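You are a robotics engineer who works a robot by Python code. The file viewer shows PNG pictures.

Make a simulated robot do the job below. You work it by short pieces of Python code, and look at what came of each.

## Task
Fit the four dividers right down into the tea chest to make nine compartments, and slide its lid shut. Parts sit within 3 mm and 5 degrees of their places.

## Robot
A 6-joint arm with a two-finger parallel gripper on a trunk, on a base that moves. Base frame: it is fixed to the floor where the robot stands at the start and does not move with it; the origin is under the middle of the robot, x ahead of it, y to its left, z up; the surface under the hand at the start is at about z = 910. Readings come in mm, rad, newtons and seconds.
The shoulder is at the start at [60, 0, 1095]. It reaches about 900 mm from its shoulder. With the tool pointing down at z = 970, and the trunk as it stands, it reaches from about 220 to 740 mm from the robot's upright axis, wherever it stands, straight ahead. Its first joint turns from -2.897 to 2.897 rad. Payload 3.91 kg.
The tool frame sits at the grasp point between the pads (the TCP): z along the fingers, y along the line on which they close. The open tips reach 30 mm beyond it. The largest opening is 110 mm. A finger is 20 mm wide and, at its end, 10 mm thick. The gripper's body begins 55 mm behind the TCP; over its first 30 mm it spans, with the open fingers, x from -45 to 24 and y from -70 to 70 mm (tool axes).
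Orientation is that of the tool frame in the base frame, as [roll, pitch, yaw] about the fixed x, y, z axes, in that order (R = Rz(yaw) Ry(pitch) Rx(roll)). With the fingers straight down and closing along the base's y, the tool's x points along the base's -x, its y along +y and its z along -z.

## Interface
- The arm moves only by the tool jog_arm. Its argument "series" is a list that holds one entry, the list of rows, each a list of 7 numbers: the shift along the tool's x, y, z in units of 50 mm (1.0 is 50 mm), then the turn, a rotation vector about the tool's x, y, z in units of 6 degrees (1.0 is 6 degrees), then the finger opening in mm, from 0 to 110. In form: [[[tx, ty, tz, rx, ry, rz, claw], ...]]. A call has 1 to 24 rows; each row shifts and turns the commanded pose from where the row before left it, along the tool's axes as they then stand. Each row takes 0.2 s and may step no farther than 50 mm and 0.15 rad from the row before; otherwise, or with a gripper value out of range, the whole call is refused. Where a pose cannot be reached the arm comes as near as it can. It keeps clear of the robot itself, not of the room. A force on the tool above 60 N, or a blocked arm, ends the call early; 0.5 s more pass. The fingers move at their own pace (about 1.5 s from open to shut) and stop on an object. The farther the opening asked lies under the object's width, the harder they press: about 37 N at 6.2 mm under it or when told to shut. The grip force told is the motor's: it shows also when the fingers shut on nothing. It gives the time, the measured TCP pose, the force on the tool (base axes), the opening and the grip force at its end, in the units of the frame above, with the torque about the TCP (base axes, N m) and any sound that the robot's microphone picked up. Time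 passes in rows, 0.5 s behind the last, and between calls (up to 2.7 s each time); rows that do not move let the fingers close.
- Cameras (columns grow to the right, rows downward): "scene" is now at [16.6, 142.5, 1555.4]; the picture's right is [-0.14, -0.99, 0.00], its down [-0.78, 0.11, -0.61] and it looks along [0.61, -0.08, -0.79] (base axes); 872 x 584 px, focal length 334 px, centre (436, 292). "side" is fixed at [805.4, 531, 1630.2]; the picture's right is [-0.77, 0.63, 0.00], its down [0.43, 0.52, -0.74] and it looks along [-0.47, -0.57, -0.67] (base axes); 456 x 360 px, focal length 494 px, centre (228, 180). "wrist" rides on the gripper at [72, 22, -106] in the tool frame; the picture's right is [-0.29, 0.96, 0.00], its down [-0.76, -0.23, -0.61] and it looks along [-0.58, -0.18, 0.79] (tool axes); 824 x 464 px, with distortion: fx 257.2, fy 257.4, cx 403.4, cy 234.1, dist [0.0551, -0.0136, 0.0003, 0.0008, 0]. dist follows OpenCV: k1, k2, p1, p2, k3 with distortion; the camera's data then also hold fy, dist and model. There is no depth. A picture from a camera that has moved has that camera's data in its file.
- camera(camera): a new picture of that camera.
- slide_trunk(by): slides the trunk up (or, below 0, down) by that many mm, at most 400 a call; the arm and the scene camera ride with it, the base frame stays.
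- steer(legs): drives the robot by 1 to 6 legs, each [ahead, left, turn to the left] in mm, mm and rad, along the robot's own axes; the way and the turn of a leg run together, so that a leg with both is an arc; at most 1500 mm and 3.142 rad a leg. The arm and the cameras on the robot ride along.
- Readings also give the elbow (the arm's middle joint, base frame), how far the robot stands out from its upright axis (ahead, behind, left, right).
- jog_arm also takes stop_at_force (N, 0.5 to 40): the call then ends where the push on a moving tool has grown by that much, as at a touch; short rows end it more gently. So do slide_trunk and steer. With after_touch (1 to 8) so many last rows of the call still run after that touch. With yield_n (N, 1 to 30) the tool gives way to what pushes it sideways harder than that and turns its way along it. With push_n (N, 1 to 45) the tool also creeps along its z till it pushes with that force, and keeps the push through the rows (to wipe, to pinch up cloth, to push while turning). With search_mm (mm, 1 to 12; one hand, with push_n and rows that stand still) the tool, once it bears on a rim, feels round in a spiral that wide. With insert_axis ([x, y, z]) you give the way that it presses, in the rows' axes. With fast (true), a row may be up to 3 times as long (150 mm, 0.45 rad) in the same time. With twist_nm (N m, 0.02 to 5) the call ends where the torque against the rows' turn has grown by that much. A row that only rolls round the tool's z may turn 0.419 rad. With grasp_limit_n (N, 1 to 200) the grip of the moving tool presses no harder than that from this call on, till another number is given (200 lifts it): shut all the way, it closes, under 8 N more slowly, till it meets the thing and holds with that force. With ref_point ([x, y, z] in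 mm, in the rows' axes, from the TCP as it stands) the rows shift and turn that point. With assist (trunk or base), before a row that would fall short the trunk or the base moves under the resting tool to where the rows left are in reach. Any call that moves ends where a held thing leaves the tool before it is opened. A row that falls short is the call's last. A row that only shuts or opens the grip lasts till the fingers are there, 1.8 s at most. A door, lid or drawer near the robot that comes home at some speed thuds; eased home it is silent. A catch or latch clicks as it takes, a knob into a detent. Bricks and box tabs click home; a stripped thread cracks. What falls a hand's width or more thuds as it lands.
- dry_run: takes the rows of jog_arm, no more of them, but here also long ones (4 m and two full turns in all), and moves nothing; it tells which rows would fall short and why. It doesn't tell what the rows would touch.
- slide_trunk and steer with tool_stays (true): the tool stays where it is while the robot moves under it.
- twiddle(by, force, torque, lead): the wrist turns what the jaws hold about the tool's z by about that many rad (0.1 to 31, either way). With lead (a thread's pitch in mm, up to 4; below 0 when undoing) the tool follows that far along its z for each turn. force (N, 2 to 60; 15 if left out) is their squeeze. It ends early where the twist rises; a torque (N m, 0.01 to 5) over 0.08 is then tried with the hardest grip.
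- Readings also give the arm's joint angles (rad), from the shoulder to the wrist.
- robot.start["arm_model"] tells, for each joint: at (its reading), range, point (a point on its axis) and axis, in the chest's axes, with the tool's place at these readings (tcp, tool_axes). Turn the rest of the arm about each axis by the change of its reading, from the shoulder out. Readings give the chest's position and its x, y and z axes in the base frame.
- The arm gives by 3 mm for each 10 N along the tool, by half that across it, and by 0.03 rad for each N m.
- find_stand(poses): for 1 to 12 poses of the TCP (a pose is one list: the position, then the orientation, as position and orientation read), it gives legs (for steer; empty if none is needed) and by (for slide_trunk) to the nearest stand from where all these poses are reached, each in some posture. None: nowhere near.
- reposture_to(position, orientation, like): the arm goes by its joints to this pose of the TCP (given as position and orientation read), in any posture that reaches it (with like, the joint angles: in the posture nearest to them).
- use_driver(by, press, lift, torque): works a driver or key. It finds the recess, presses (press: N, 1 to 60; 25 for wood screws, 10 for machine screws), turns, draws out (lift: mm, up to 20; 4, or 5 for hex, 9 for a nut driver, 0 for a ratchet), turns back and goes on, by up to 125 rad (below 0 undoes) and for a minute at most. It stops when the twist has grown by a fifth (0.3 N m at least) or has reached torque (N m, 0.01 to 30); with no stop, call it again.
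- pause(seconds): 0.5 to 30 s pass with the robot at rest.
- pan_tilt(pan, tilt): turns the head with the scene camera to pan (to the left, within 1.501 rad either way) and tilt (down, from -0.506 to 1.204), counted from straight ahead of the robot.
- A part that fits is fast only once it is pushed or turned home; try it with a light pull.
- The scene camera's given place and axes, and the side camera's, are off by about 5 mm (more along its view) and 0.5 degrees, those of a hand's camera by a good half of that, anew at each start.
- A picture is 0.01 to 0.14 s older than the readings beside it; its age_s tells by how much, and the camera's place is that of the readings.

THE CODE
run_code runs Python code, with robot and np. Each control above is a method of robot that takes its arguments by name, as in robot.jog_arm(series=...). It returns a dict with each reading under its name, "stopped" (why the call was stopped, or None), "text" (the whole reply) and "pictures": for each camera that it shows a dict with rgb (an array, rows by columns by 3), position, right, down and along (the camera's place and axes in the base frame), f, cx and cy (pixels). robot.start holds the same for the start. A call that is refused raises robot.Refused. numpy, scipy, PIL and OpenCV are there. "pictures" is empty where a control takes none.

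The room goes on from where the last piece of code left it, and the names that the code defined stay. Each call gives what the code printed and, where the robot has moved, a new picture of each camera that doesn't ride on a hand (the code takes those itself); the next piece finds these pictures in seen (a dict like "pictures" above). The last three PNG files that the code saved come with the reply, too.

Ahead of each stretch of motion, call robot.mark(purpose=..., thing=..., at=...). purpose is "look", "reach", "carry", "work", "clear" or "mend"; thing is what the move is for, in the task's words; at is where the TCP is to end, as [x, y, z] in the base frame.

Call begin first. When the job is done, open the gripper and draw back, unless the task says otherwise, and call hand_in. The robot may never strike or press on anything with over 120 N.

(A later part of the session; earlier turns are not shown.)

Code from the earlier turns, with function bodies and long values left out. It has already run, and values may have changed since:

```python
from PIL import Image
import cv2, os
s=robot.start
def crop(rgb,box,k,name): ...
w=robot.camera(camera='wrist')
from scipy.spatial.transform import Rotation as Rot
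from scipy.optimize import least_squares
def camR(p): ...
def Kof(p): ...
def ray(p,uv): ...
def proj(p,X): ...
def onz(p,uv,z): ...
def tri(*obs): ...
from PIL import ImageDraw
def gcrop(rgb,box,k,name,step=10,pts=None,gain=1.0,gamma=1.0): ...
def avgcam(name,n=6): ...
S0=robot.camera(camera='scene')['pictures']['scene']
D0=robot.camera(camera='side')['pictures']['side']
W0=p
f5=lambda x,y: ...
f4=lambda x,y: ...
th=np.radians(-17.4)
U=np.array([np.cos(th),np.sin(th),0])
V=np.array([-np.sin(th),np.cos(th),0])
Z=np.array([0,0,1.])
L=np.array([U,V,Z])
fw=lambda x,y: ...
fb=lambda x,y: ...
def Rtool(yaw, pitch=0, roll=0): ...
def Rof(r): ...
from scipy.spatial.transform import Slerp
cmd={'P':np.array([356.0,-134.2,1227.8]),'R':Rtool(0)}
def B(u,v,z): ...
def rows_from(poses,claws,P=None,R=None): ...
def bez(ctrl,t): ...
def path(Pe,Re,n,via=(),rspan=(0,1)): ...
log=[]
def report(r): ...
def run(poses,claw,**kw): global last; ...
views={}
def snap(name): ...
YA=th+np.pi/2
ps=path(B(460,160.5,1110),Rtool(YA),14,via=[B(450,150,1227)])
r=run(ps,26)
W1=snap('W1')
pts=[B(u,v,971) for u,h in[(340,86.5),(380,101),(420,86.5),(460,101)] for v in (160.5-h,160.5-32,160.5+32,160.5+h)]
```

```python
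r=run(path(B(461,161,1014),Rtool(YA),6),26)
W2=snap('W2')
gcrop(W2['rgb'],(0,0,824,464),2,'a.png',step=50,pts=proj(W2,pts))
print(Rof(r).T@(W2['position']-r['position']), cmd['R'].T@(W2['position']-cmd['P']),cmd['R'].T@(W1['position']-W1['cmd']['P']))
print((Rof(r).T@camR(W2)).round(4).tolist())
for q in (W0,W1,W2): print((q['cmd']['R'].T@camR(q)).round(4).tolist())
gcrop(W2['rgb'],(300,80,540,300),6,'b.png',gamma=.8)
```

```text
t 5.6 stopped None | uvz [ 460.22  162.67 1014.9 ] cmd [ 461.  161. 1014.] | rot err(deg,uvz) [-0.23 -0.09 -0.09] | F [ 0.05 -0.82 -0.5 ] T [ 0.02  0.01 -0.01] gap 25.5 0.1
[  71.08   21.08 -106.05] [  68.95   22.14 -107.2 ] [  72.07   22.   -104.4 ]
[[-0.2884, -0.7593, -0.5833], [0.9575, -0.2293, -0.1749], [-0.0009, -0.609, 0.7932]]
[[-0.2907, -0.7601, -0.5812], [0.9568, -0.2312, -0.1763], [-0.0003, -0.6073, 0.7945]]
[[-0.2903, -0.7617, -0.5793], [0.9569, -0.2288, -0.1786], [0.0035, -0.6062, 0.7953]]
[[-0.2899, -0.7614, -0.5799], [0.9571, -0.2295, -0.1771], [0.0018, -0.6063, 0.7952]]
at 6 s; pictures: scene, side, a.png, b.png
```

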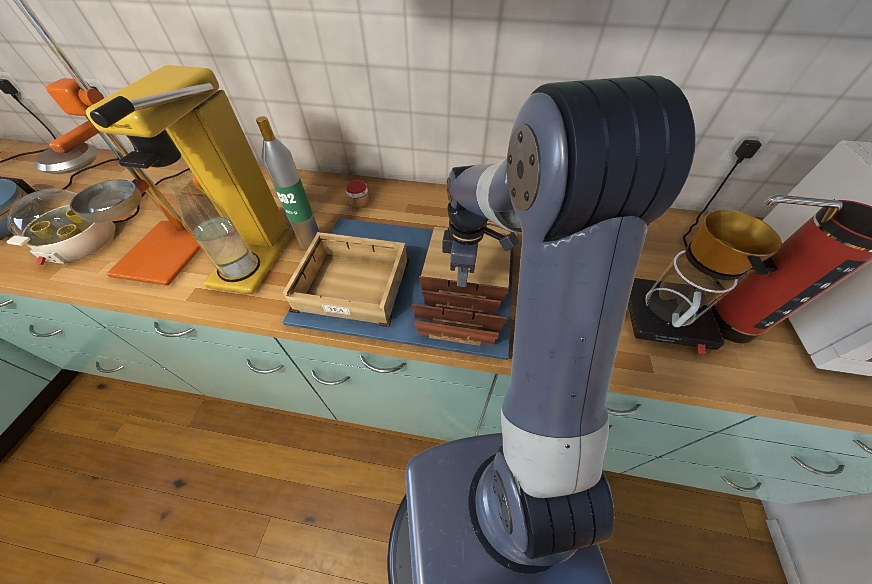

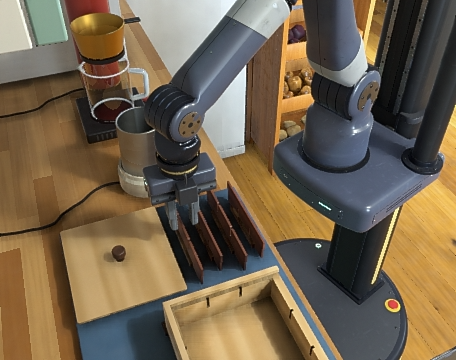

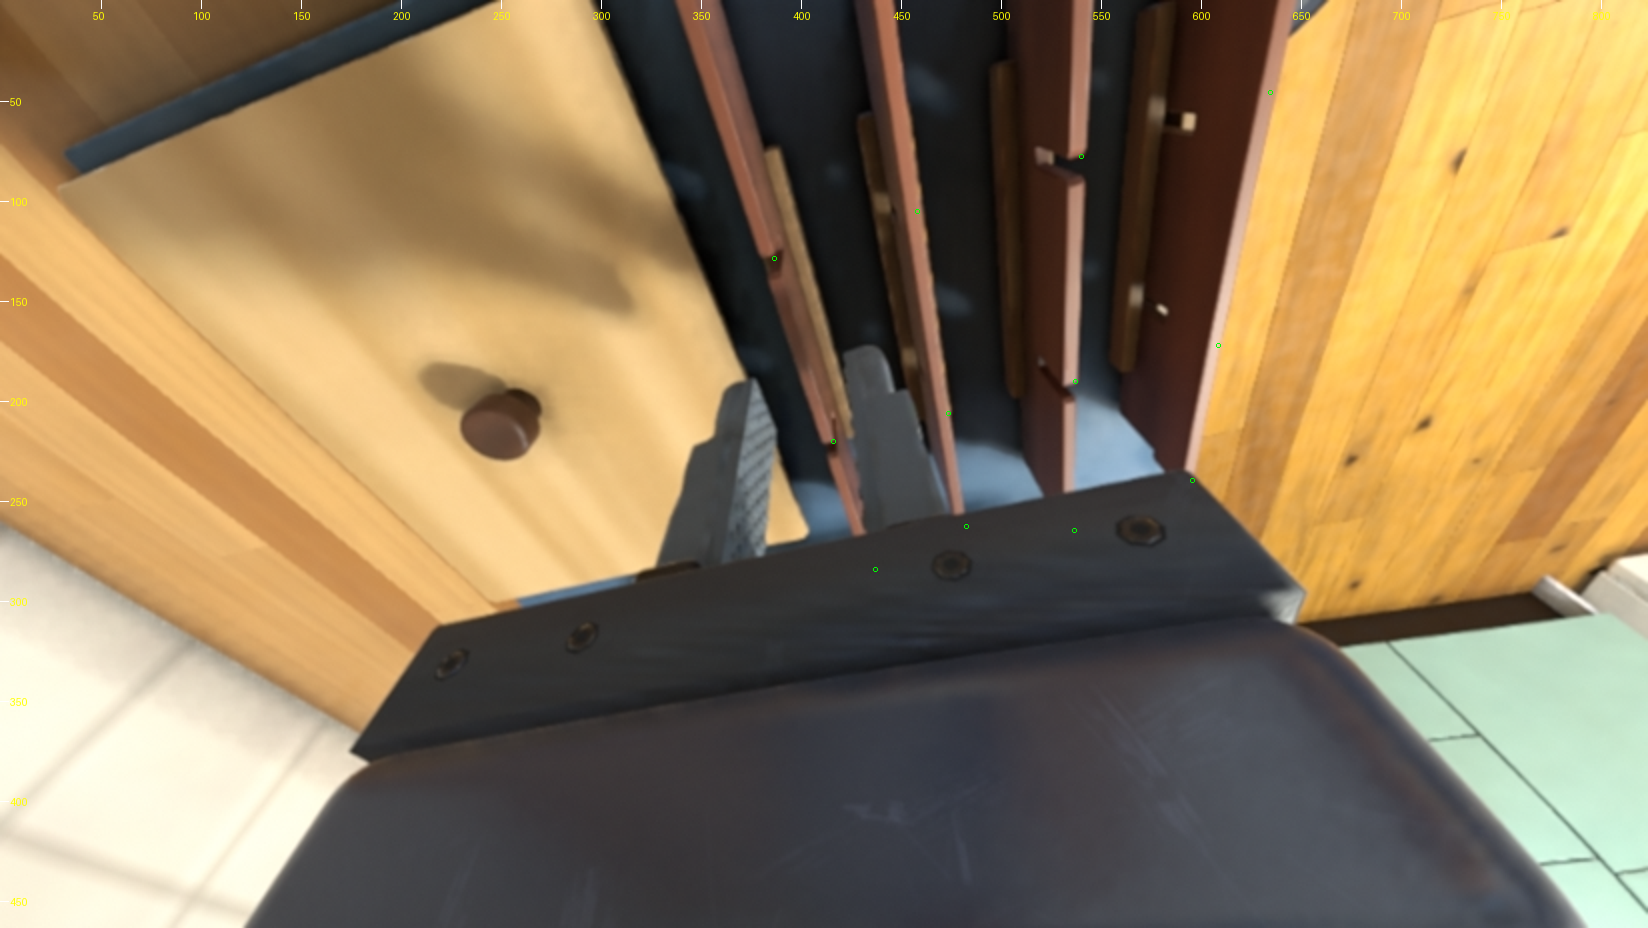

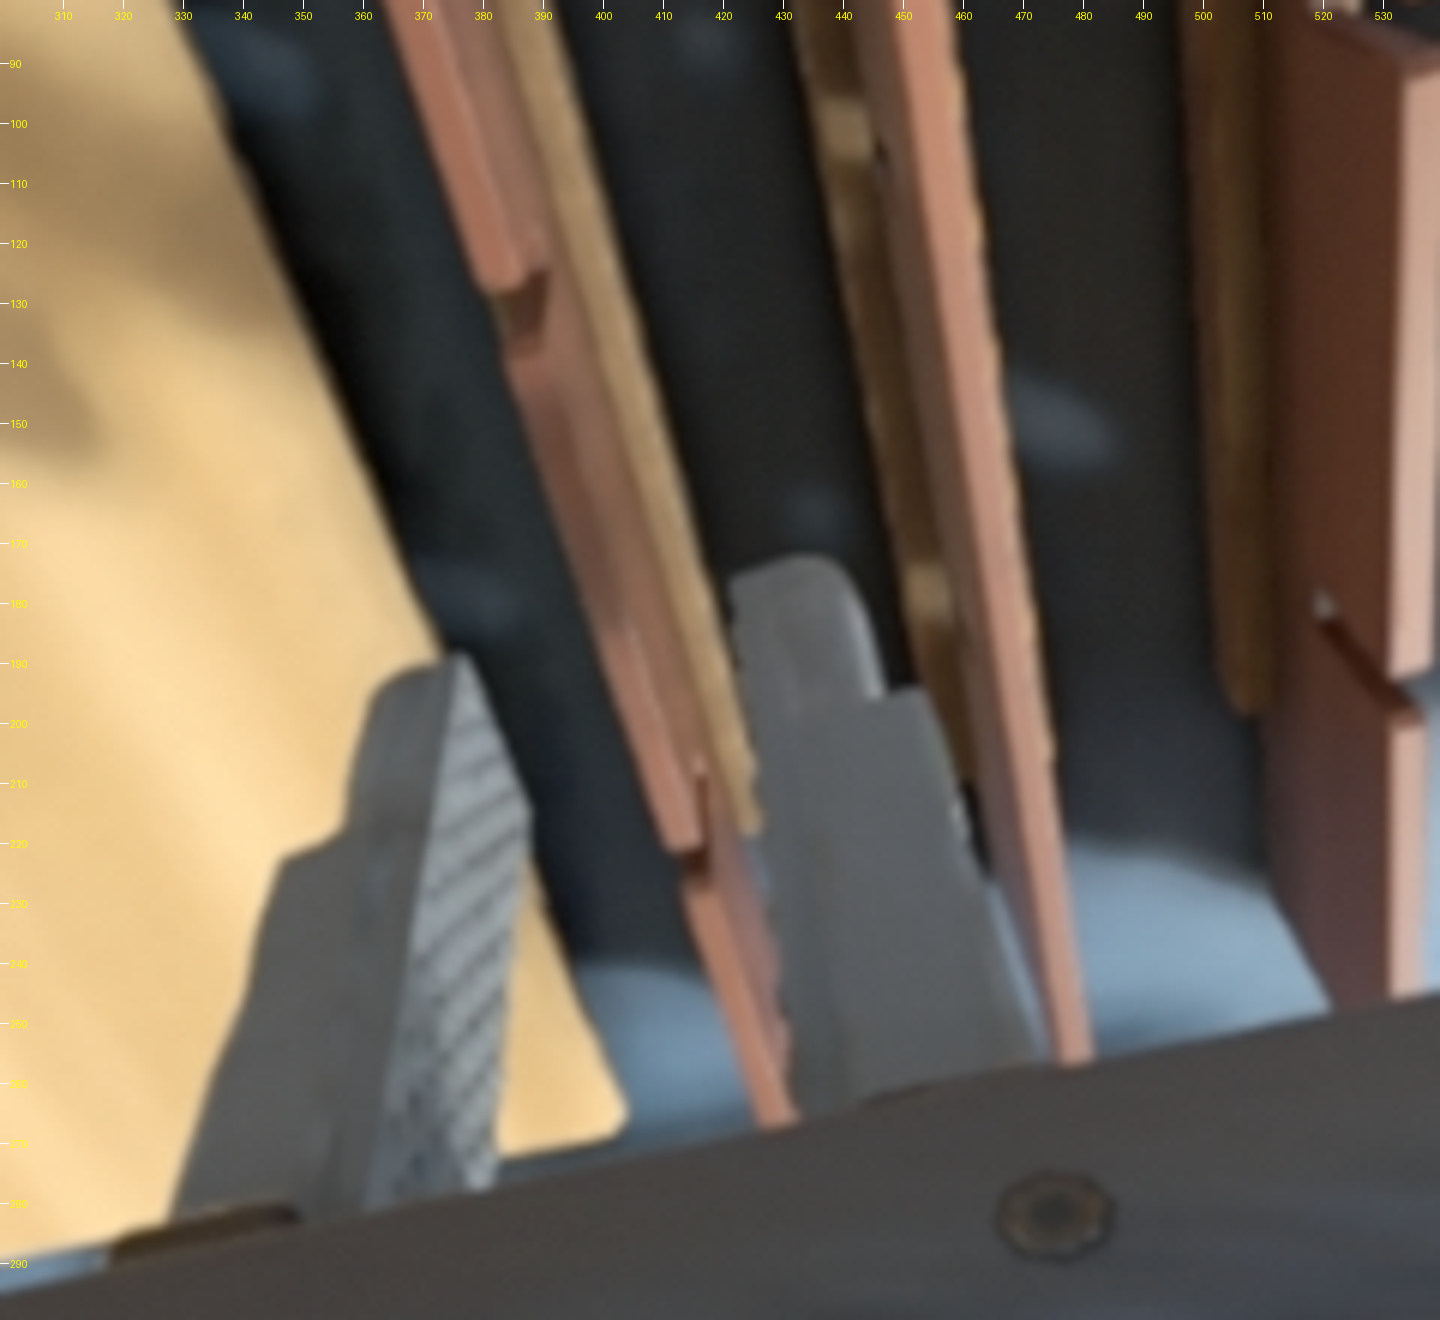

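```python
Rm=np.diag([-1.,1,-1])@camR(W0); tm=np.array([72,22,-106.2])
def toolpose(p):
    R=camR(p)@Rm.T; return p['position']-R@tm,R
am=s['arm_model']
def fk(rd):
    q=np.array(rd['joint angles'])-np.array(am['at'])
    R=np.eye(3);t=np.zeros(3)
    for i in range(7):
        a=np.array(am['axis'][i]);
        if np.linalg.norm(a)<.5: continue
        Ri=Rot.from_rotvec(a/np.linalg.norm(a)*q[i]).as_matrix();pt=np.array(am['point'][i])
        t=t+R@(pt-Ri@pt);R=R@Ri
    C=np.array(rd['chest axes']).T
    return np.array(rd['chest position'])+C@(R@np.array(am['tcp'])+t),C@R@np.array(am['tool_axes']).T
def cmpose(q):
    P,R=toolpose(q);Pf,Rf=fk(q['read']);c=q['cmd']
    e=lambda R:np.degrees(L@Rot.from_matrix(R@c['R'].T).as_rotvec())
    print('cam',L@P,'-cmd',L@(P-c['P']),e(R),'fk',L@(Pf-c['P']),e(Rf),'read',L@(q['read']['position']-c['P']),e(Rof(q['read'])))
for q in (W0,W1,W2): cmpose(q)
def toolcam(x=np.zeros(6)):
    R=Rot.from_rotvec(np.radians(x[3:])).as_matrix()@Rm
    return dict(position=tm+x[:3],right=R[:,0],down=R[:,1],along=R[:,2],f=W0['f'],fy=W0['fy'],cx=W0['cx'],cy=W0['cy'],dist=W0['dist'])
tc=toolcam()
fp=lambda g:[(x,y,z) for y in(-g/2,g/2) for x in (10,-10) for z in (30,20,10,0,-10)]
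gcrop(W2['rgb'],(330,160,480,290),8,'a.png',pts=proj(tc,fp(25.5)),gamma=.8)
gcrop(W0['rgb'],(230,130,620,310),4,'b.png',pts=proj(tc,fp(110)),gamma=.8)
q=robot.camera(camera='wrist')['pictures']['wrist'];print(q['position'],W2['position'])
```

```text
cam [ 379.06  -20.8  1227.3 ] -cmd [-0.78  0.8  -0.5 ] [0. 0. 0.] fk [ 0.02 -0.07  0.54] [ 0.   -0.04  0.  ] read [ 0.6   0.08 -0.5 ] [-0.02 -0.06  0.03]
cam [ 460.32  160.18 1108.1 ] -cmd [ 0.32 -0.32 -1.9 ] [-0.14 -0.19  0.03] fk [-0.44 -1.08 -0.41] [-0.1  -0.23  0.05] read [-0.44 -0.76 -2.4 ] [-0.11 -0.09 -0.09]
cam [ 460.97  163.88 1014.91] -cmd [-0.03  2.88  0.91] [-0.1  -0.09  0.05] fk [-0.39  1.19  1.07] [-0.11 -0.17 -0.03] read [-0.78  1.67  0.9 ] [-0.23 -0.09 -0.09]
[ 446.3  -43.4 1121.2] [ 446.3  -43.4 1121.2]
at 6 s; pictures: a.png, b.png
```

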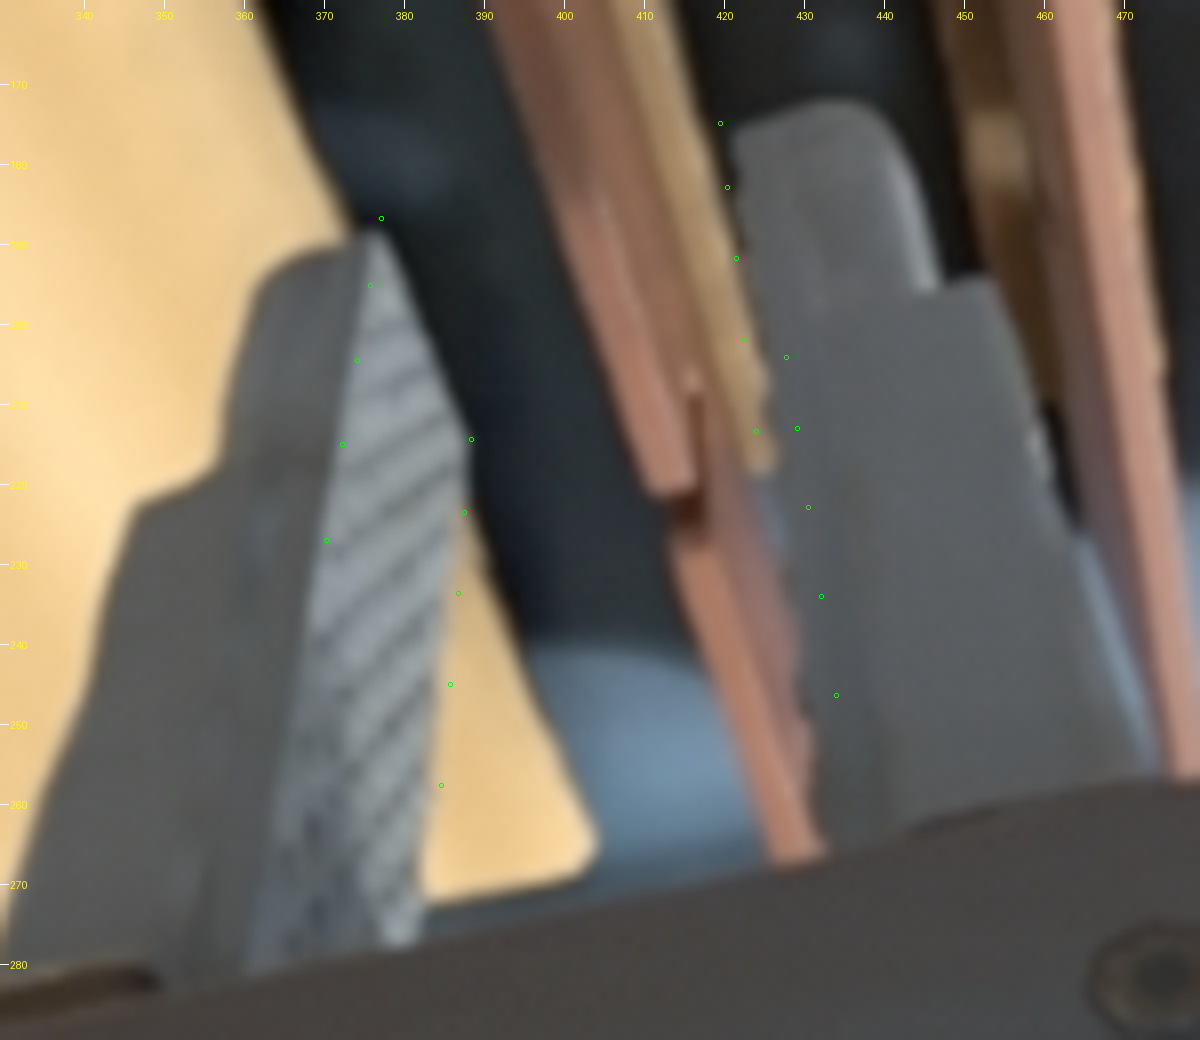

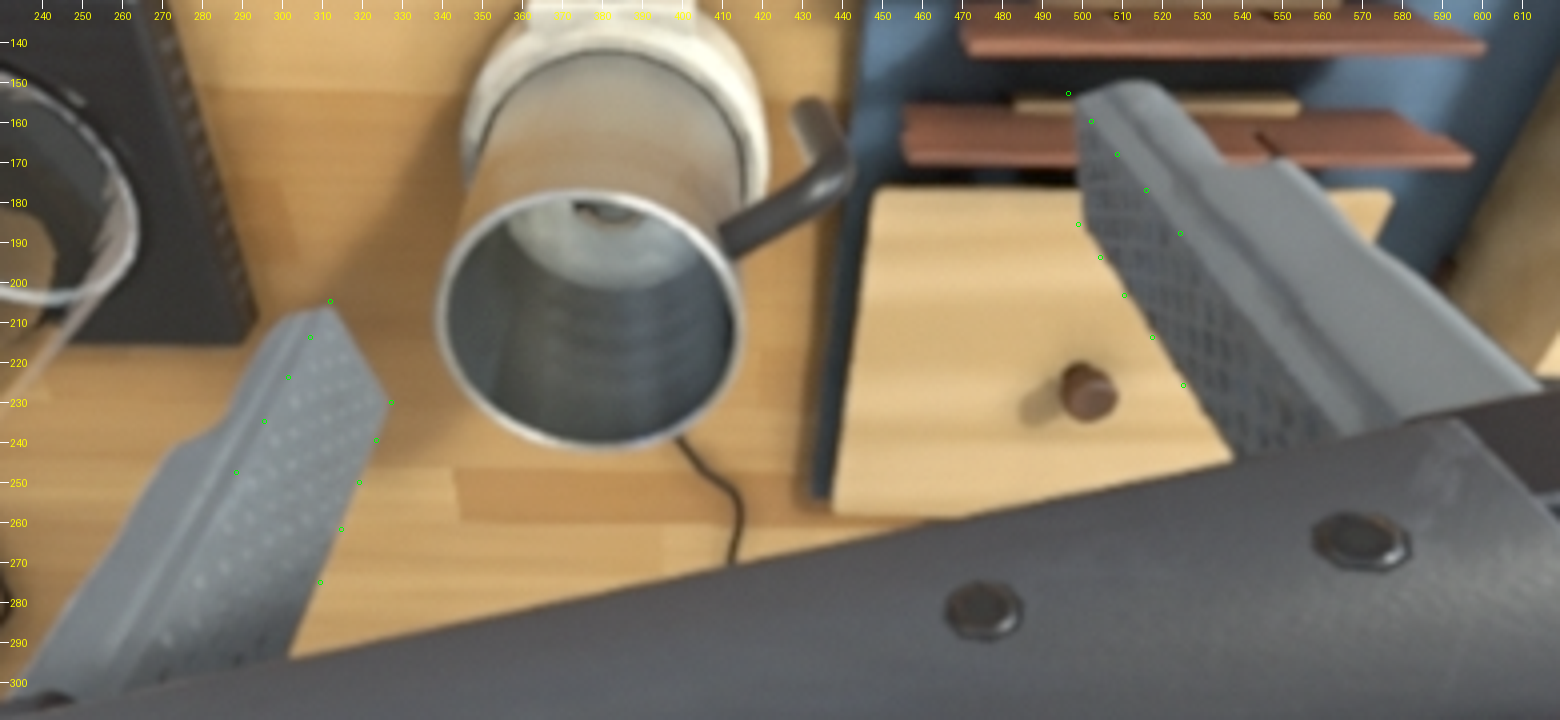

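```python
from scipy.ndimage import map_coordinates,gaussian_filter
# all in layout axes (u,v,z)
PR={}  # name:(prior,sigma)
X={}
def par(n,v,sg): PR[n]=(v,sg);X[n]=v
def pose_par(n,P,sg,rot=(0,0,0),sr=(.001,.001,1)):
    for k,a,b in zip('uvz',P,sg):par(n+'.'+k,a,b)
    for k,a,b in zip('abc',rot,sr):par(n+'.'+k,a,b)
def getpose(x,n):
    return np.array([x[n+'.'+k] for k in 'uvz']),Rot.from_euler('xyz',[x[n+'.'+k] for k in 'abc'],degrees=True).as_matrix()
for n,v,sg in [('T',4,1),('H',50,4),('He',22,5),('LeL',101,2),('LbL',96,3),('LeS',86.5,2),('LbS',81.5,3),('SL',32.5,2),('SS',27.5,2),('Ws',5,1),
  ('lidA',91,4),('lidB',105,4),('lidT',5,2),
  ('a',82,3),('b',96.5,3),('A',96.5,3),('Bv',111,3),('al',87,3),('bl',102,3),('ht',12,4),('hg',6,2),('hf',51,4),('sa',27.5,2),('sb',32.5,2),('ws',5,1),('ds',5,2),('hs',24,4),('hb',58,4),('bg',106,2)]: par(n,v,sg)
for i,u in enumerate((341,381,421,461)): pose_par('d%d'%(i+1),(u,162,971),(4,4,4))
pose_par('lid',(580,160,936),(5,5,5));pose_par('ch',(447,424,978),(5,5,5),rot=(0,0,-.5))
pose_par('mount',(0,0,0),(2,2,2),sr=(.3,.3,.3));pose_par('scene',(0,0,0),(5,5,5),sr=(.5,.5,.5));pose_par('side',(0,0,0),(5,5,5),sr=(.5,.5,.5))
def rect(n,a,b,z):
    return {n+'F':((-a,-b,z),(-a,b,z)),n+'B':((a,-b,z),(a,b,z)),n+'R':((-a,-b,z),(a,-b,z)),n+'L':((-a,b,z),(a,b,z))}
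def g_div(x,long):
    t=x['T']/2;H=x['H'];He=x['He'];k='L' if long else 'S';Le=x['Le'+k];Lb=x['Lb'+k];S=x['S'+k];w=x['Ws']/2
    E={};Bx=[]
    ys=[(-Le,-S-w),(-S+w,S-w),(S+w,Le)]
    for sx in(-1,1):
        for j,(y0,y1) in enumerate(ys if long else [(-Le,Le)]): E['top%d%d'%(sx,j)]=((sx*t,y0,0),(sx*t,y1,0))
        for sy in(-1,1):
            E['ear%d%d'%(sx,sy)]=((sx*t,sy*Le,0),(sx*t,sy*Le,-He));E['end%d%d'%(sx,sy)]=((sx*t,sy*Lb,-He),(sx*t,sy*Lb,-H))
            E['bot%d%d'%(sx,sy)]=((sx*t,sy*55,-H),(sx*t,sy*Lb,-H))
            for sw in(-1,1):
                y=sy*S+sw*w;z0=0 if long else -H+10
                E['slot%d%d%d'%(sx,sy,sw)]=((sx*t,y,z0),(sx*t,y,-H/2))
                if long and sx==1:E['st%d%d'%(sy,sw)]=((-t,y,0),(t,y,0))
            if sx==1:E['tip%d'%sy]=((-t,sy*Le,0),(t,sy*Le,0))
    za,zb=((-H/2,0),(-H,-H/2)) if long else((-H,-H/2),(-H/2,0))
    for y0,y1 in ys:Bx.append(((-t,max(y0,-Lb),za[0]),(t,min(y1,Lb),za[1])))
    Bx+=[((-t,-Lb,zb[0]),(t,Lb,zb[1])),((-t,Lb-1,-He),(t,Le,0)),((-t,-Le,-He),(t,-Lb+1,0))]
    return E,Bx
def g_lid(x):
    a,b=x['lidA'],x['lidB'];return {**rect('t',a,b,0),**rect('b',a,b,-x['lidT'])},[((-a,-b,-x['lidT']),(a,b,0))]
def g_chest(x):
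    a,b,A,Bv,al,bl,ht,hg,hf,sa,sb,ws,ds,hs,hb,bg=[x[k] for k in 'a b A Bv al bl ht hg hf sa sb ws ds hs hb bg'.split()]
    E={**rect('in',a,b,0),**rect('fl',a,b,-hf),**rect('out',A,Bv,ht)}
    E['outF']=((-A,-bl,0),(-A,bl,0));E['lipB']=((al,-bl,ht),(al,bl,ht))
    E['baseF']=((-A,-Bv+20,-hb),(-A,Bv-20,-hb));E['baseR']=((-A+20,-Bv,-hb),(A-20,-Bv,-hb))
    for sy,n in((-1,'R'),(1,'L')):
        E['lip'+n]=((-A,sy*bl,ht),(al,sy*bl,ht));E['lipu'+n]=((-A+12,sy*bl,hg),(al,sy*bl,hg))
        E['lipF'+n]=((-A,sy*bl,ht),(-A,sy*Bv,ht))
        for sx in(-1,1):
            E['cor%d%d'%(sx,sy)]=((sx*A,sy*Bv,ht),(sx*A,sy*Bv,-hb+10))
            for sw in(-1,1):
                k='%d%d%d'%(sx,sy,sw)
                u=sx*sa+sw*ws/2;E['sv'+k]=((u,sy*b,0),(u,sy*b,-hs));E['sh'+k]=((u,sy*b,0),(u,sy*(b+ds),0))
                v=sy*sb+sw*ws/2;E['fv'+k]=((sx*a,v,0),(sx*a,v,-hs));E['fh'+k]=((sx*a,v,0),(sx*(a+ds),v,0))
            if sx<0:E['fe%d'%sy]=((-a-ds,sy*sb-ws/2,0),(-a-ds,sy*sb+ws/2,0))
            E['sbot%d%d'%(sx,sy)]=((sx*sa-ws/2,sy*b,-hs),(sx*sa+ws/2,sy*b,-hs))
            E['fbot%d%d'%(sx,sy)]=((sx*a,sy*sb-ws/2,-hs),(sx*a,sy*sb+ws/2,-hs))
    Bx=[((-A,-Bv,-hb),(-a,Bv,0)),((a,-Bv,-hb),(A,Bv,0)),((-A,-Bv,-hb),(A,-b,0)),((-A,b,-hb),(A,Bv,0)),((-A,-Bv,-hb),(A,Bv,-hf)),
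        ((-A,bl,hg),(A,Bv,ht)),((-A,-Bv,hg),(A,-bl,ht)),((al,-Bv,hg),(A,Bv,ht)),((-A,bg,-1),(A,Bv,ht)),((-A,-Bv,-1),(A,-bg,ht)),((al,-Bv,-1),(A,Bv,ht))]
    return E,Bx
def geom(x,o):
    if o.startswith('lid'):return g_lid(x)
    if o.startswith('ch'):return g_chest(x)
    return g_div(x,o[1] in '24')
VW={}
def addview(n,p,kind,objs):
    v=dict(p=p,kind=kind,objs=objs,img=gaussian_filter(p['rgb'].astype(float),(.5,.5,0)),skip=[],obs={})
    if kind=='wrist':
        ests=[toolpose(p),fk(p['read']),(np.array(p['read']['position']),Rof(p['read']))]
        v['P']=L@np.mean([e[0] for e in ests],0);v['R']=L@Rot.from_matrix([e[1] for e in ests]).mean().as_matrix()
        v['gap']=p['read']['finger_gap']
        pose_par(n,(0,0,0),(.5,.5,.5),sr=(.06,.06,.06))
    else:
        v['P']=L@p['position'];v['R']=L@camR(p)
        if kind=='scene':pose_par(n,(0,0,0),(.6,.6,.6),sr=(.06,.06,.06))
    VW[n]=v
def vtool(x,n):
    v=VW[n];t,R=getpose(x,n);return v['P']+t,R@v['R']
def vcam(x,n):
    v=VW[n]
    if v['kind']=='wrist':
        P,R=vtool(x,n);t,Rr=getpose(x,'mount');return P+R@(tm+t),R@Rr@Rm
    t,Rr=getpose(x,v['kind'])
    if v['kind']=='scene':
        t2,R2=getpose(x,n);t=t+t2;Rr=R2@Rr
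    return v['P']+t,Rr@v['R']
def vp(n,x=None):
    P,R=vcam(x or X,n);return {**VW[n]['p'],'position':P,'right':R[:,0],'down':R[:,1],'along':R[:,2]}
RH=np.array([[0,-1,0],[-1,0,0],[0,0,-1.]])  # held thing's axes in the tool
def opose(x,n,o):
    P,R=getpose(x,o)
    if 'H' in o:
        Pt,Rt=vtool(x,VW[n].get('tool',n));return Pt+Rt@RH@P,Rt@RH@R
    return P,R
def hidden(C,Q,P,R,Bx,eps=.08):
    c=R.T@(C-P);q=(Q-P)@R;d=q-c;d[np.abs(d)<1e-9]=1e-9;h=np.zeros(len(Q),bool)
    for lo,hi in Bx:
        t0=(np.array(lo)+eps-c)/d;t1=(np.array(hi)-eps-c)/d
        a=np.minimum(t0,t1).max(1);b=np.maximum(t0,t1).min(1);h|=(a<b)&(a<1)&(b>0)
    return h
def visible(n,Q):
    v=VW[n];C,Rc=vcam(X,n);h=((Q-C)@Rc[:,2])<.4*np.linalg.norm(Q-C,axis=1)
    for o in v['objs']:h|=hidden(C,Q,*opose(X,n,o),geom(X,o)[1])
    uv=proj(vp(n),Q).reshape(-1,2);Hh,Ww=v['img'].shape[:2]
    h|=(uv[:,0]<3)|(uv[:,1]<3)|(uv[:,0]>Ww-4)|(uv[:,1]>Hh-4)
    tn=n if v['kind']=='wrist' else v.get('tool')
    if tn:
        g=VW[tn]['gap']/2
        bx=[((-12,g-1.5,-60),(12,g+13,32)),((-12,-g-13,-60),(12,-g+1.5,32)),((-13,g,-60),(13,g+18,5)),((-13,-g-18,-60),(13,-g,5))]
        if v['kind']=='wrist':
            h|=np.array([cv2.pointPolygonTest(np.array([(213,310),(594,230),(658,295),(800,464),(115,464),(170,372)],np.float32),(float(a),float(b)),False)>=0 for a,b in uv])
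        else: bx+=[((-50,-75,-200),(30,75,-50)),((0,-10,-160),(100,55,-85))]
        h|=hidden(C,Q,*vtool(X,tn),bx)
    return ~h
import re
def samples(n,step=3):
    v=VW[n];p=vp(n);out=[];allQ=[]
    for o in v['objs']:
        P,R=opose(X,n,o)
        for k,(a,b) in geom(X,o)[0].items():
            a=P+R@np.array(a);b=P+R@np.array(b)
            ra,rb=a-p['position'],b-p['position'];ln=p['f']*np.arccos(np.clip(ra@rb/np.linalg.norm(ra)/np.linalg.norm(rb),-1,1))
            if ln<3.2:continue
            m=int(max(1,(ln-3)//step));e=min(.5,2.5/ln);t=np.linspace(e,1-e,m) if m>1 else np.array([.5])
            out.append((o,k,a+np.outer(t,b-a),(b-a)/np.linalg.norm(b-a)))
    vis=visible(n,np.vstack([q[2] for q in out]));i=0;res=[]
    for o,k,Q,d in out:
        m=vis[i:i+len(Q)];i+=len(Q);Q=Q[m]
        if len(Q)==0:continue
        uv=proj(p,Q).reshape(-1,2);tg=proj(p,Q+.2*d).reshape(-1,2)-uv;tg/=np.linalg.norm(tg,axis=1)[:,None]
        res.append((o,k,uv,tg))
    return res
def detect(n,w=2.5,thr=5,sep=2.6):
    v=VW[n];v['obs']={};sm=samples(n);dense=samples(n,1)
    DU=np.vstack([q[2] for q in dense]);DT=np.vstack([q[3] for q in dense]);DK=np.concatenate([[q[0]+q[1]]*len(q[2]) for q in dense])
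    ss=np.arange(-w-.5,w+.51,.25)
    if v['kind']!='wrist':sep=sep*.7
    for o,k,uv,tg in sm:
        if any(re.match(z,o+':'+k) for z in v['skip']):continue
        pts=[];oth=DK!=o+k
        for c,t in zip(uv,tg):
            nn=np.array([-t[1],t[0]]);dd=DU-c
            if np.any(oth&(np.abs(dd@nn)<sep)&(np.abs(dd@t)<1.2)&(np.abs(DT@t)>.8)):continue
            g=c+ss[:,None,None]*nn+np.array([-.8,0,.8])[None,:,None]*t
            pr=np.stack([map_coordinates(v['img'][...,ch],[g[...,1],g[...,0]],order=1,mode='nearest').mean(1) for ch in range(3)],1)
            gr=np.linalg.norm(pr[4:]-pr[:-4],axis=1);sc=ss[2:-2]
            j=np.argmax(gr*np.exp(-(sc/w)**2/2))
            while 0<j<len(gr)-1 and max(gr[j-1],gr[j+1])>gr[j]: j+=1 if gr[j+1]>gr[j-1] else -1
            if j<2 or j>len(gr)-3 or gr[j]<thr:continue
            lo,hi=max(0,j-3),min(len(gr),j+4);cf=np.polyfit(sc[lo:hi],gr[lo:hi],2)
            if cf[0]>=0:continue
            s0=-cf[1]/2/cf[0]
            if abs(s0-sc[j])<.7:pts.append(c+s0*nn)
        if pts and len(pts)>=.25*len(uv):
            pts=np.array(pts);pc={**v['p'],'right':[1,0,0],'down':[0,1,0],'along':[0,0,1]}
            v['obs'][(o,k)]=(pts,ray(pc,pts).reshape(-1,3))
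def vres(x,n,raw=False):
    v=VW[n];C,Rc=vcam(x,n);out={};G={}
    for (o,k),(pts,rs) in v['obs'].items():
        if o not in G:
            P,R=opose(x,n,o);G[o]=(Rc.T@(P-C),Rc.T@R,geom(x,o)[0])
        P,R,E=G[o];a=P+R@E[k][0];b=P+R@E[k][1]
        N=np.array([a[1]*b[2]-a[2]*b[1],a[2]*b[0]-a[0]*b[2],a[0]*b[1]-a[1]*b[0]])
        e=(rs@N)/rs[:,2]/np.hypot(N[0],N[1])*v['p']['f']
        out[(o,k)]=e if raw else np.sign(e)*np.sqrt(np.log1p((e/.5)**2))*.5/.3*min(1,np.sqrt(4/len(e)))
    return out if raw else (np.concatenate(list(out.values())) if out else np.zeros(0))
FO=[((10,-13.2,30),(376.7,187.8)),((-10,-13.2,30),(388,214.5)),((10,13.2,30),(420.8,175.8)),((10,-55.3,30),(312,205.5)),((-10,-55.3,30),(327,230.5)),((10,55.3,30),(498,153.7)),((-10,55.3,30),(500.3,186))]
def extra(x):
    t,Rr=getpose(x,'mount');R=Rr@Rm;c={**W0,'position':tm+t,'right':R[:,0],'down':R[:,1],'along':R[:,2]}
    e=list(((proj(c,[f[0] for f in FO])-np.array([f[1] for f in FO]))/1.).ravel())
    e+=[(x['d%d.z'%i]-x['d4.z'])/.1 for i in(1,2,3)]+[(x['sa']-x['SS'])/.05,(x['sb']-x['SL'])/.05,((x['A']-x['a'])-(x['Bv']-x['b']))/.3,((x['LeL']-x['LbL'])-(x['LeS']-x['LbS']))/.2]
    for f in EXT:e+=list(f(x))
    return np.array(e)
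EXT=[]
def solve(names=None,free=None,it=6):
    global COV
    names=names or list(VW);keys=[k for k in X if PR[k][1]>.002 and(free is None or any(k==f or k.startswith(f+'.') for f in free))]
    def dep(k,n):
        if '.' not in k:return True
        o=k.split('.')[0];v=VW[n]
        return o==n or o in v['objs'] or o==v['kind'] or(o=='mount' and v['kind']=='wrist') or o==v.get('tool')
    sg=np.array([PR[k][1] for k in keys]);mu=np.array([PR[k][0] for k in keys])
    def fun(z):
        x={**X,**dict(zip(keys,z))};return np.concatenate([vres(x,n) for n in names]+[extra(x),(z-mu)/sg])
    def jac(z):
        x={**X,**dict(zip(keys,z))};b=[vres(x,n) for n in names];e0=extra(x);J=[]
        for k in keys:
            y=dict(x);y[k]+=1e-4
            J.append(np.concatenate([(vres(y,n)-r0)/1e-4 if dep(k,n) else np.zeros(len(r0)) for n,r0 in zip(names,b)]+[(extra(y)-e0)/1e-4]))
        return np.vstack([np.array(J).T,np.diag(1/sg)])
    o=least_squares(fun,np.array([X[k] for k in keys]),jac,x_scale=sg,max_nfev=it)
    X.update(zip(keys,map(float,o.x)));COV=dict(zip(keys,np.sqrt(np.diag(np.linalg.inv(o.jac.T@o.jac)))))
    return o.cost
def show(*pre):
    for f in pre:
        print(f,' '.join('%s=%.2f(%.2f)'%(k.split('.')[-1],X[k],COV.get(k,0)) for k in X if (k.startswith(f+'.') or (f=='' and '.' not in k))))
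def overlay(n,box,k,name,gamma=.85,model=True):
    gcrop(VW[n]['p']['rgb'],box,k,name,gamma=gamma,step=10 if k>3 else 50);im=Image.open(name);d=ImageDraw.Draw(im)
    T=lambda c:((c[0]-box[0]+.5)*k,(c[1]-box[1]+.5)*k)
    if model:
      for o,kk,uv,tg in samples(n,1.5):
        for c in uv:x,y=T(c);d.rectangle([x-.6,y-.6,x+.6,y+.6],fill='lime')
      for pts,_ in VW[n]['obs'].values():
        for c in pts:x,y=T(c);d.rectangle([x-.6,y-.6,x+.6,y+.6],fill='magenta')
    im.save(name)
O0=['d1','d2','d3','d4','lid','ch']
addview('S0',S0,'scene',O0);addview('D0',D0,'side',O0)
for n in('W0','W1','W2'):addview(n,views[n],'wrist',O0)
import time;t0=time.time()
for w_ in(4,3,2):
    for n in VW:detect(n,w_ if VW[n]['kind']=='wrist' else max(1.5,w_*.6))
    print(solve(it=8),time.time()-t0)
show('',*O0,'mount','scene','side','W0','W1','W2')
overlay('W2',(200,0,680,310),3,'a.png');overlay('W0',(430,40,824,270),4,'b.png');overlay('D0',(50,170,340,360),5,'c.png')
```

```text
606.8280446419797 3.353787899017334
353.7443873981535 7.007321119308472
269.45560139014657 10.701891422271729
 T=4.05(0.04) H=47.54(0.23) He=22.00(5.00) LeL=101.51(0.29) LbL=97.29(0.29) LeS=86.23(0.26) LbS=82.10(0.26) SL=32.71(0.10) SS=27.66(0.11) Ws=5.43(0.10) lidA=91.66(0.28) lidB=105.48(0.28) lidT=5.00(2.00) a=82.94(0.22) b=98.33(0.32) A=96.22(0.23) Bv=111.44(0.30) al=87.20(0.27) bl=102.26(0.32) ht=11.15(0.23) hg=4.91(0.31) hf=49.42(0.43) sa=27.66(0.11) sb=32.70(0.11) ws=4.24(0.27) ds=5.00(2.00) hs=24.00(4.00) hb=55.29(0.38) bg=106.00(2.00)
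d1 u=340.86(0.39) v=161.24(0.45) z=970.98(0.80) a=0.00(0.00) b=0.00(0.00) c=-0.24(0.14)
d2 u=380.97(0.37) v=161.30(0.43) z=971.03(0.80) a=0.00(0.00) b=0.00(0.00) c=-0.32(0.13)
d3 u=420.87(0.37) v=160.76(0.48) z=971.02(0.80) a=0.00(0.00) b=0.00(0.00) c=-0.15(0.14)
d4 u=461.25(0.39) v=160.84(0.46) z=971.01(0.80) a=0.00(0.00) b=0.00(0.00) c=-0.33(0.13)
lid u=581.33(0.59) v=160.30(0.63) z=936.44(0.90) a=0.00(0.00) b=0.00(0.00) c=-0.32(0.14)
ch u=447.59(0.75) v=424.91(0.92) z=978.89(0.85) a=0.00(0.00) b=0.00(0.00) c=-0.24(0.14)
mount u=1.24(0.35) v=0.12(0.32) z=0.24(0.57) a=0.16(0.05) b=-0.25(0.06) c=-0.21(0.13)
scene u=5.01(1.59) v=-3.06(1.69) z=-1.08(1.83) a=0.11(0.11) b=0.14(0.13) c=0.30(0.15)
side u=3.55(1.82) v=4.57(2.17) z=0.19(1.78) a=-0.13(0.12) b=0.20(0.10) c=-0.03(0.13)
W0 u=-0.05(0.43) v=0.56(0.41) z=-0.01(0.41) a=0.01(0.05) b=0.03(0.05) c=-0.03(0.04)
W1 u=0.01(0.33) v=-0.19(0.34) z=0.39(0.32) a=0.03(0.05) b=-0.01(0.05) c=0.04(0.04)
W2 u=-0.04(0.33) v=-0.33(0.33) z=-0.38(0.36) a=0.01(0.05) b=-0.01(0.04) c=-0.00(0.04)
at 6 s; pictures: a.png, b.png, c.png
```

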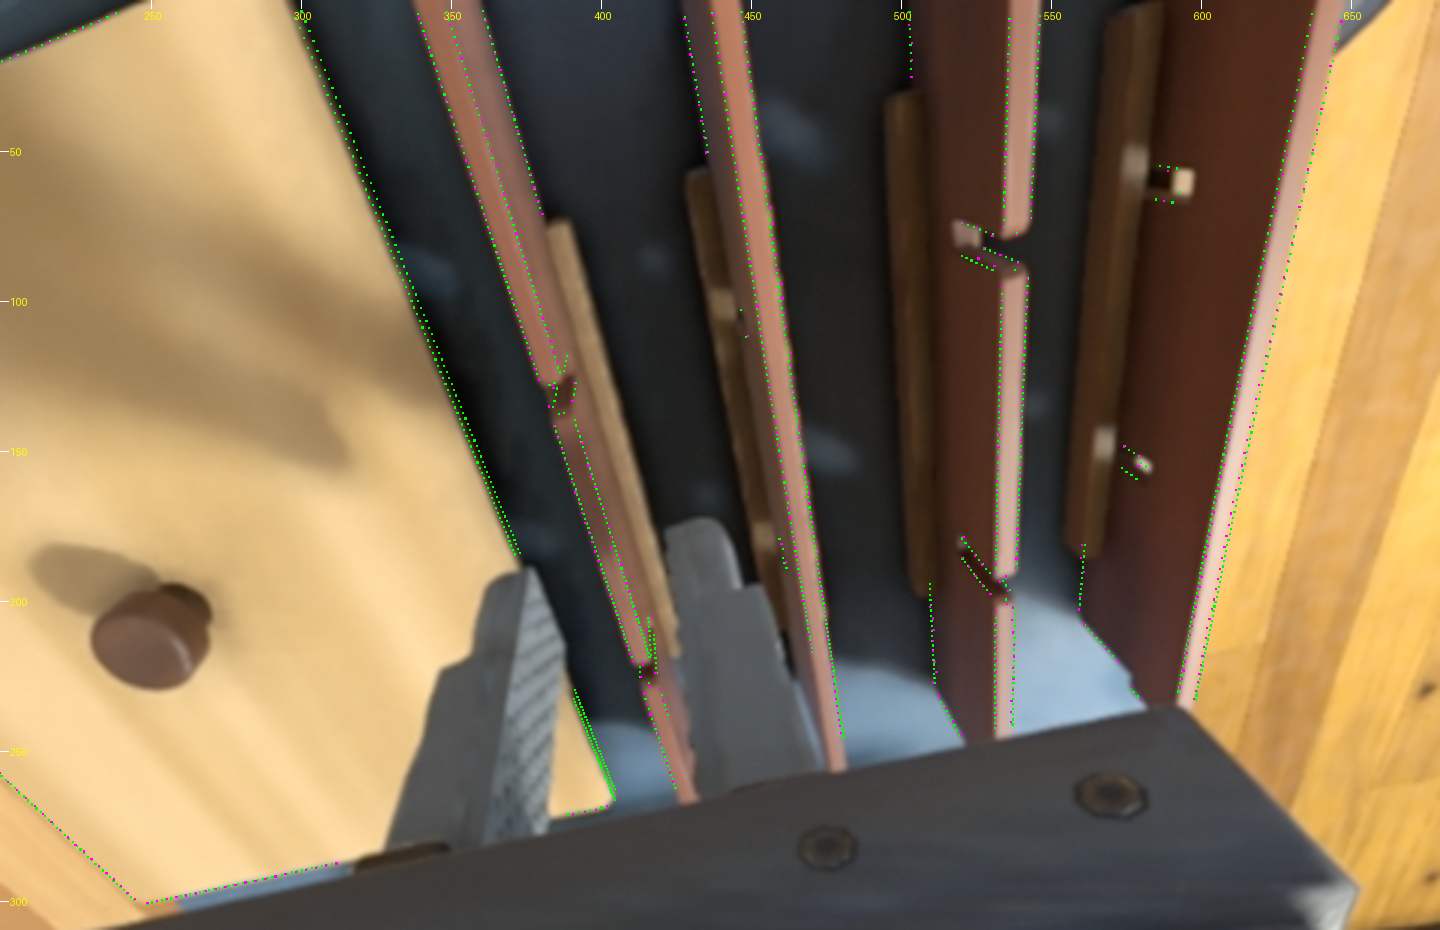

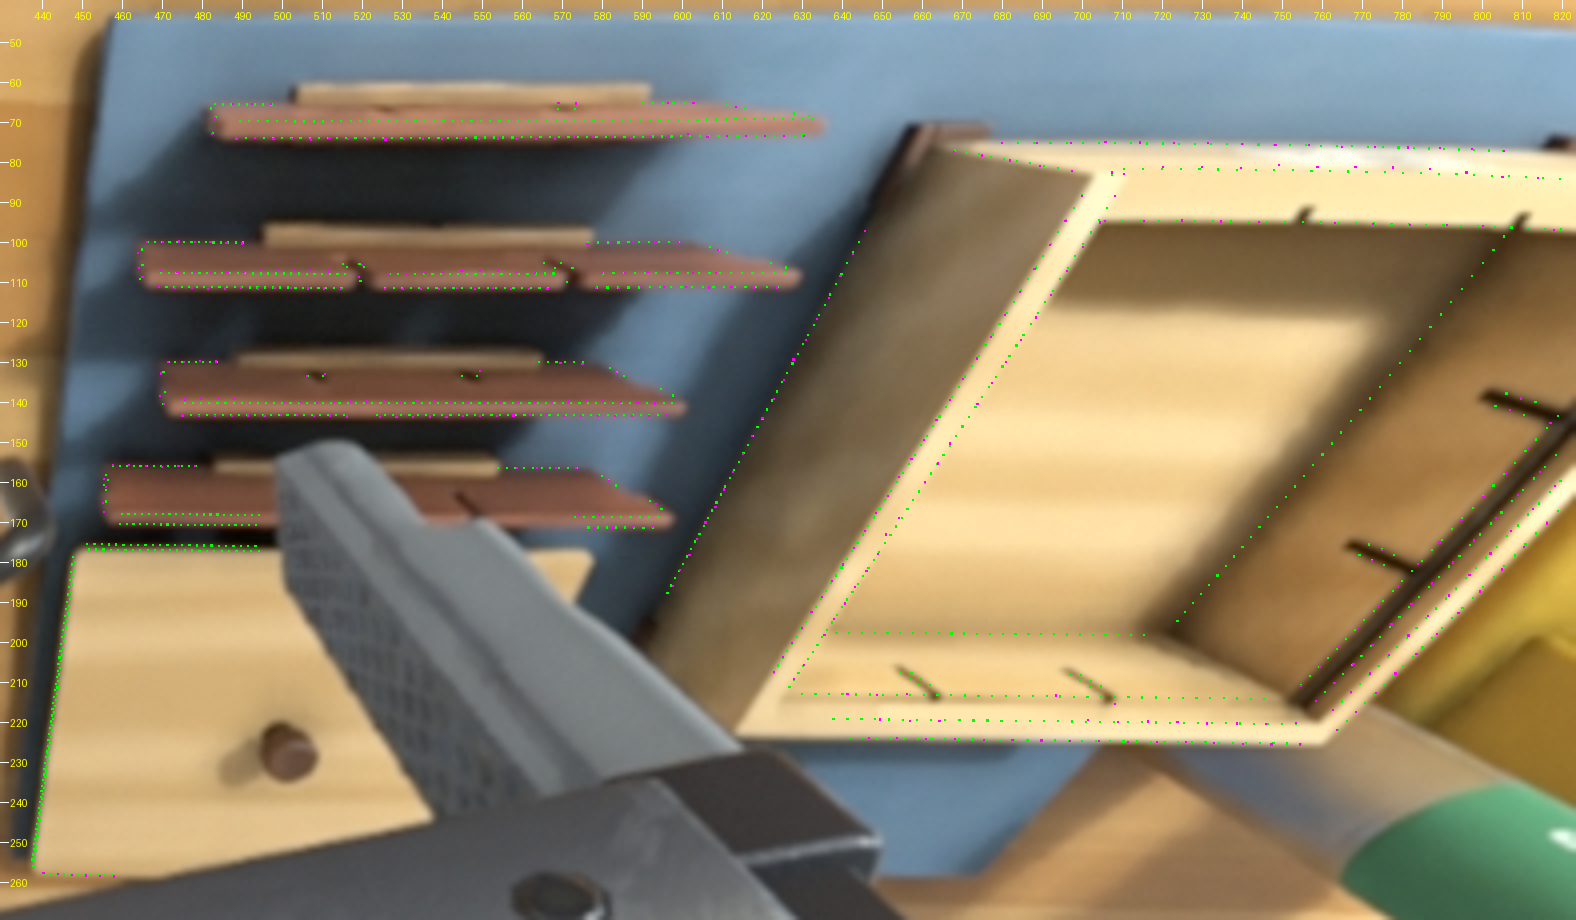

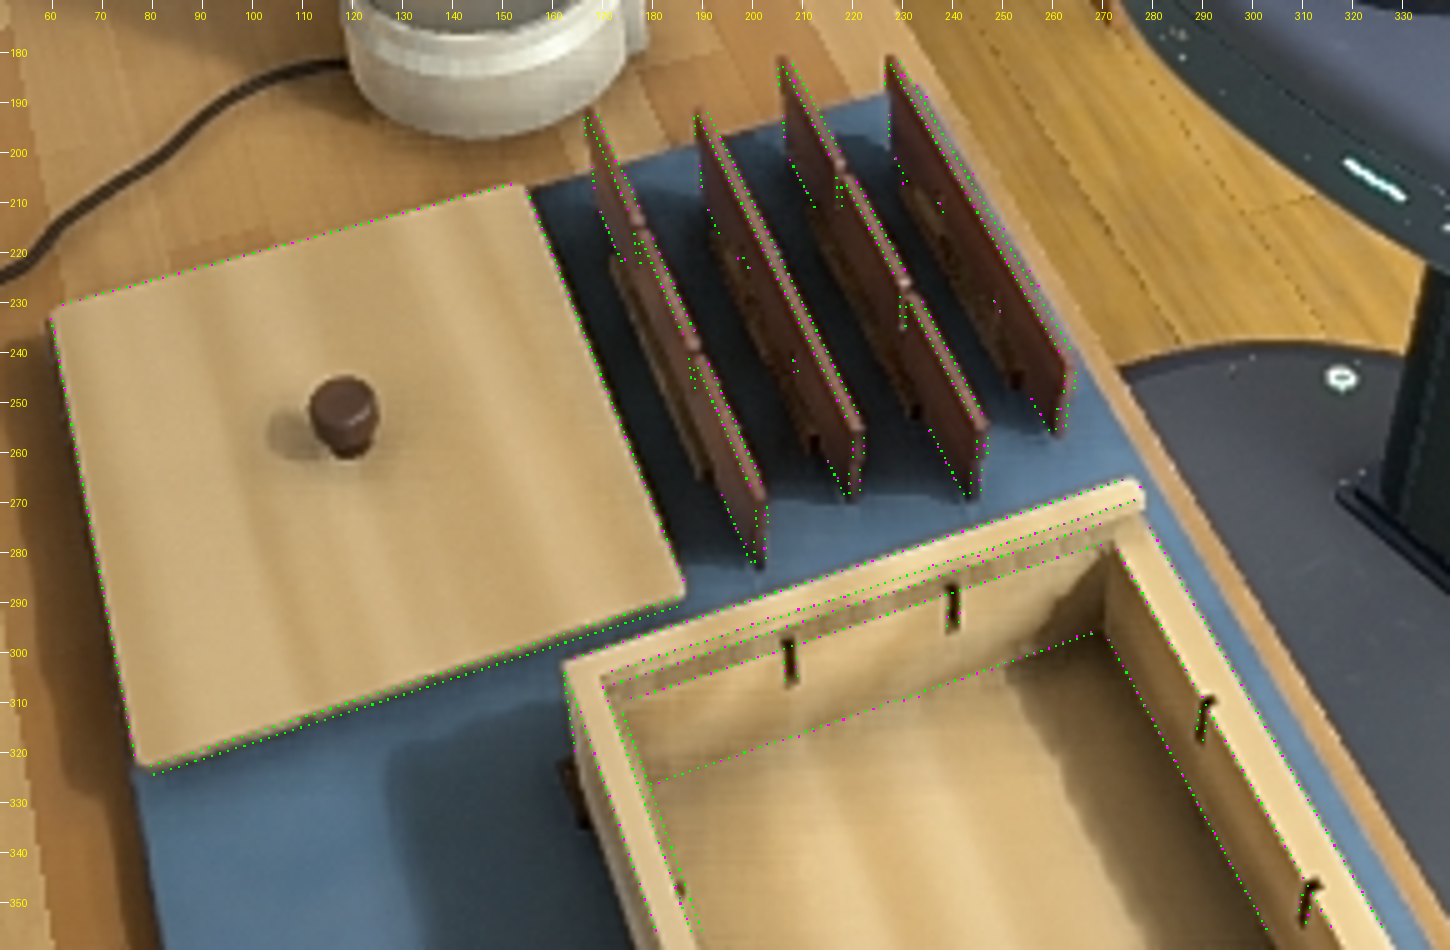

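```python
YA=th+np.pi/2+np.radians(-.3)
ps=path(B(461.4,160.3,976),Rtool(YA),5)
r=run(ps+[ps[-1]]*2,[26]*5+[0,0])
W3=snap('W3');cmpose(W3)
addview('W3',W3,'wrist',O0)
def track(n,free=(),ws=(4,2.5,2)):
    for w_ in ws:
        detect(n,w_);c=solve([n],[n,*free])
    P,R=vtool(X,n);cm=VW[n]['p']['cmd']
    print(n,'cost',round(c),'tool',P,'-cmd',P-L@cm['P'],np.degrees(Rot.from_matrix(R@(L@cm['R']).T).as_rotvec()))
pose_par('d4H',(0,0,-5),(.5,3,3),sr=(1,.3,.3))
VW['W3']['objs']=['d1','d2','d3','d4H','lid','ch']
track('W3',['d4H']);show('d4H','W3')
overlay('W3',(200,0,680,310),3,'a.png')
```

```text
t 7.8 stopped None | uvz [461.67 160.71 974.5 ] cmd [461.4 160.3 976. ] | rot err(deg,uvz) [-0.29  0.04 -0.25] | F [-0.64 -0.3  -0.1 ] T [-0.04  0.03 -0.02] gap 3.3 36.8
cam [462.36 160.35 974.92] -cmd [ 0.96  0.05 -1.08] [-0.23 -0.02 -0.18] fk [ 0.05  0.05 -0.34] [-0.19  0.11 -0.29] read [ 0.27  0.41 -1.5 ] [-0.29  0.04 -0.25]
W3 cost 107 tool [461.5  160.87 975.29] -cmd [ 0.1   0.57 -0.71] [-0.24  0.02 -0.25]
d4H u=0.57(0.26) v=0.29(0.45) z=-5.35(1.24) a=0.14(0.58) b=0.20(0.15) c=-0.04(0.12)
W3 u=-0.33(0.04) v=0.40(0.05) z=0.26(0.07) a=-0.01(0.05) b=-0.02(0.03) c=-0.01(0.02)
at 8 s; pictures: scene, side, a.png
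```

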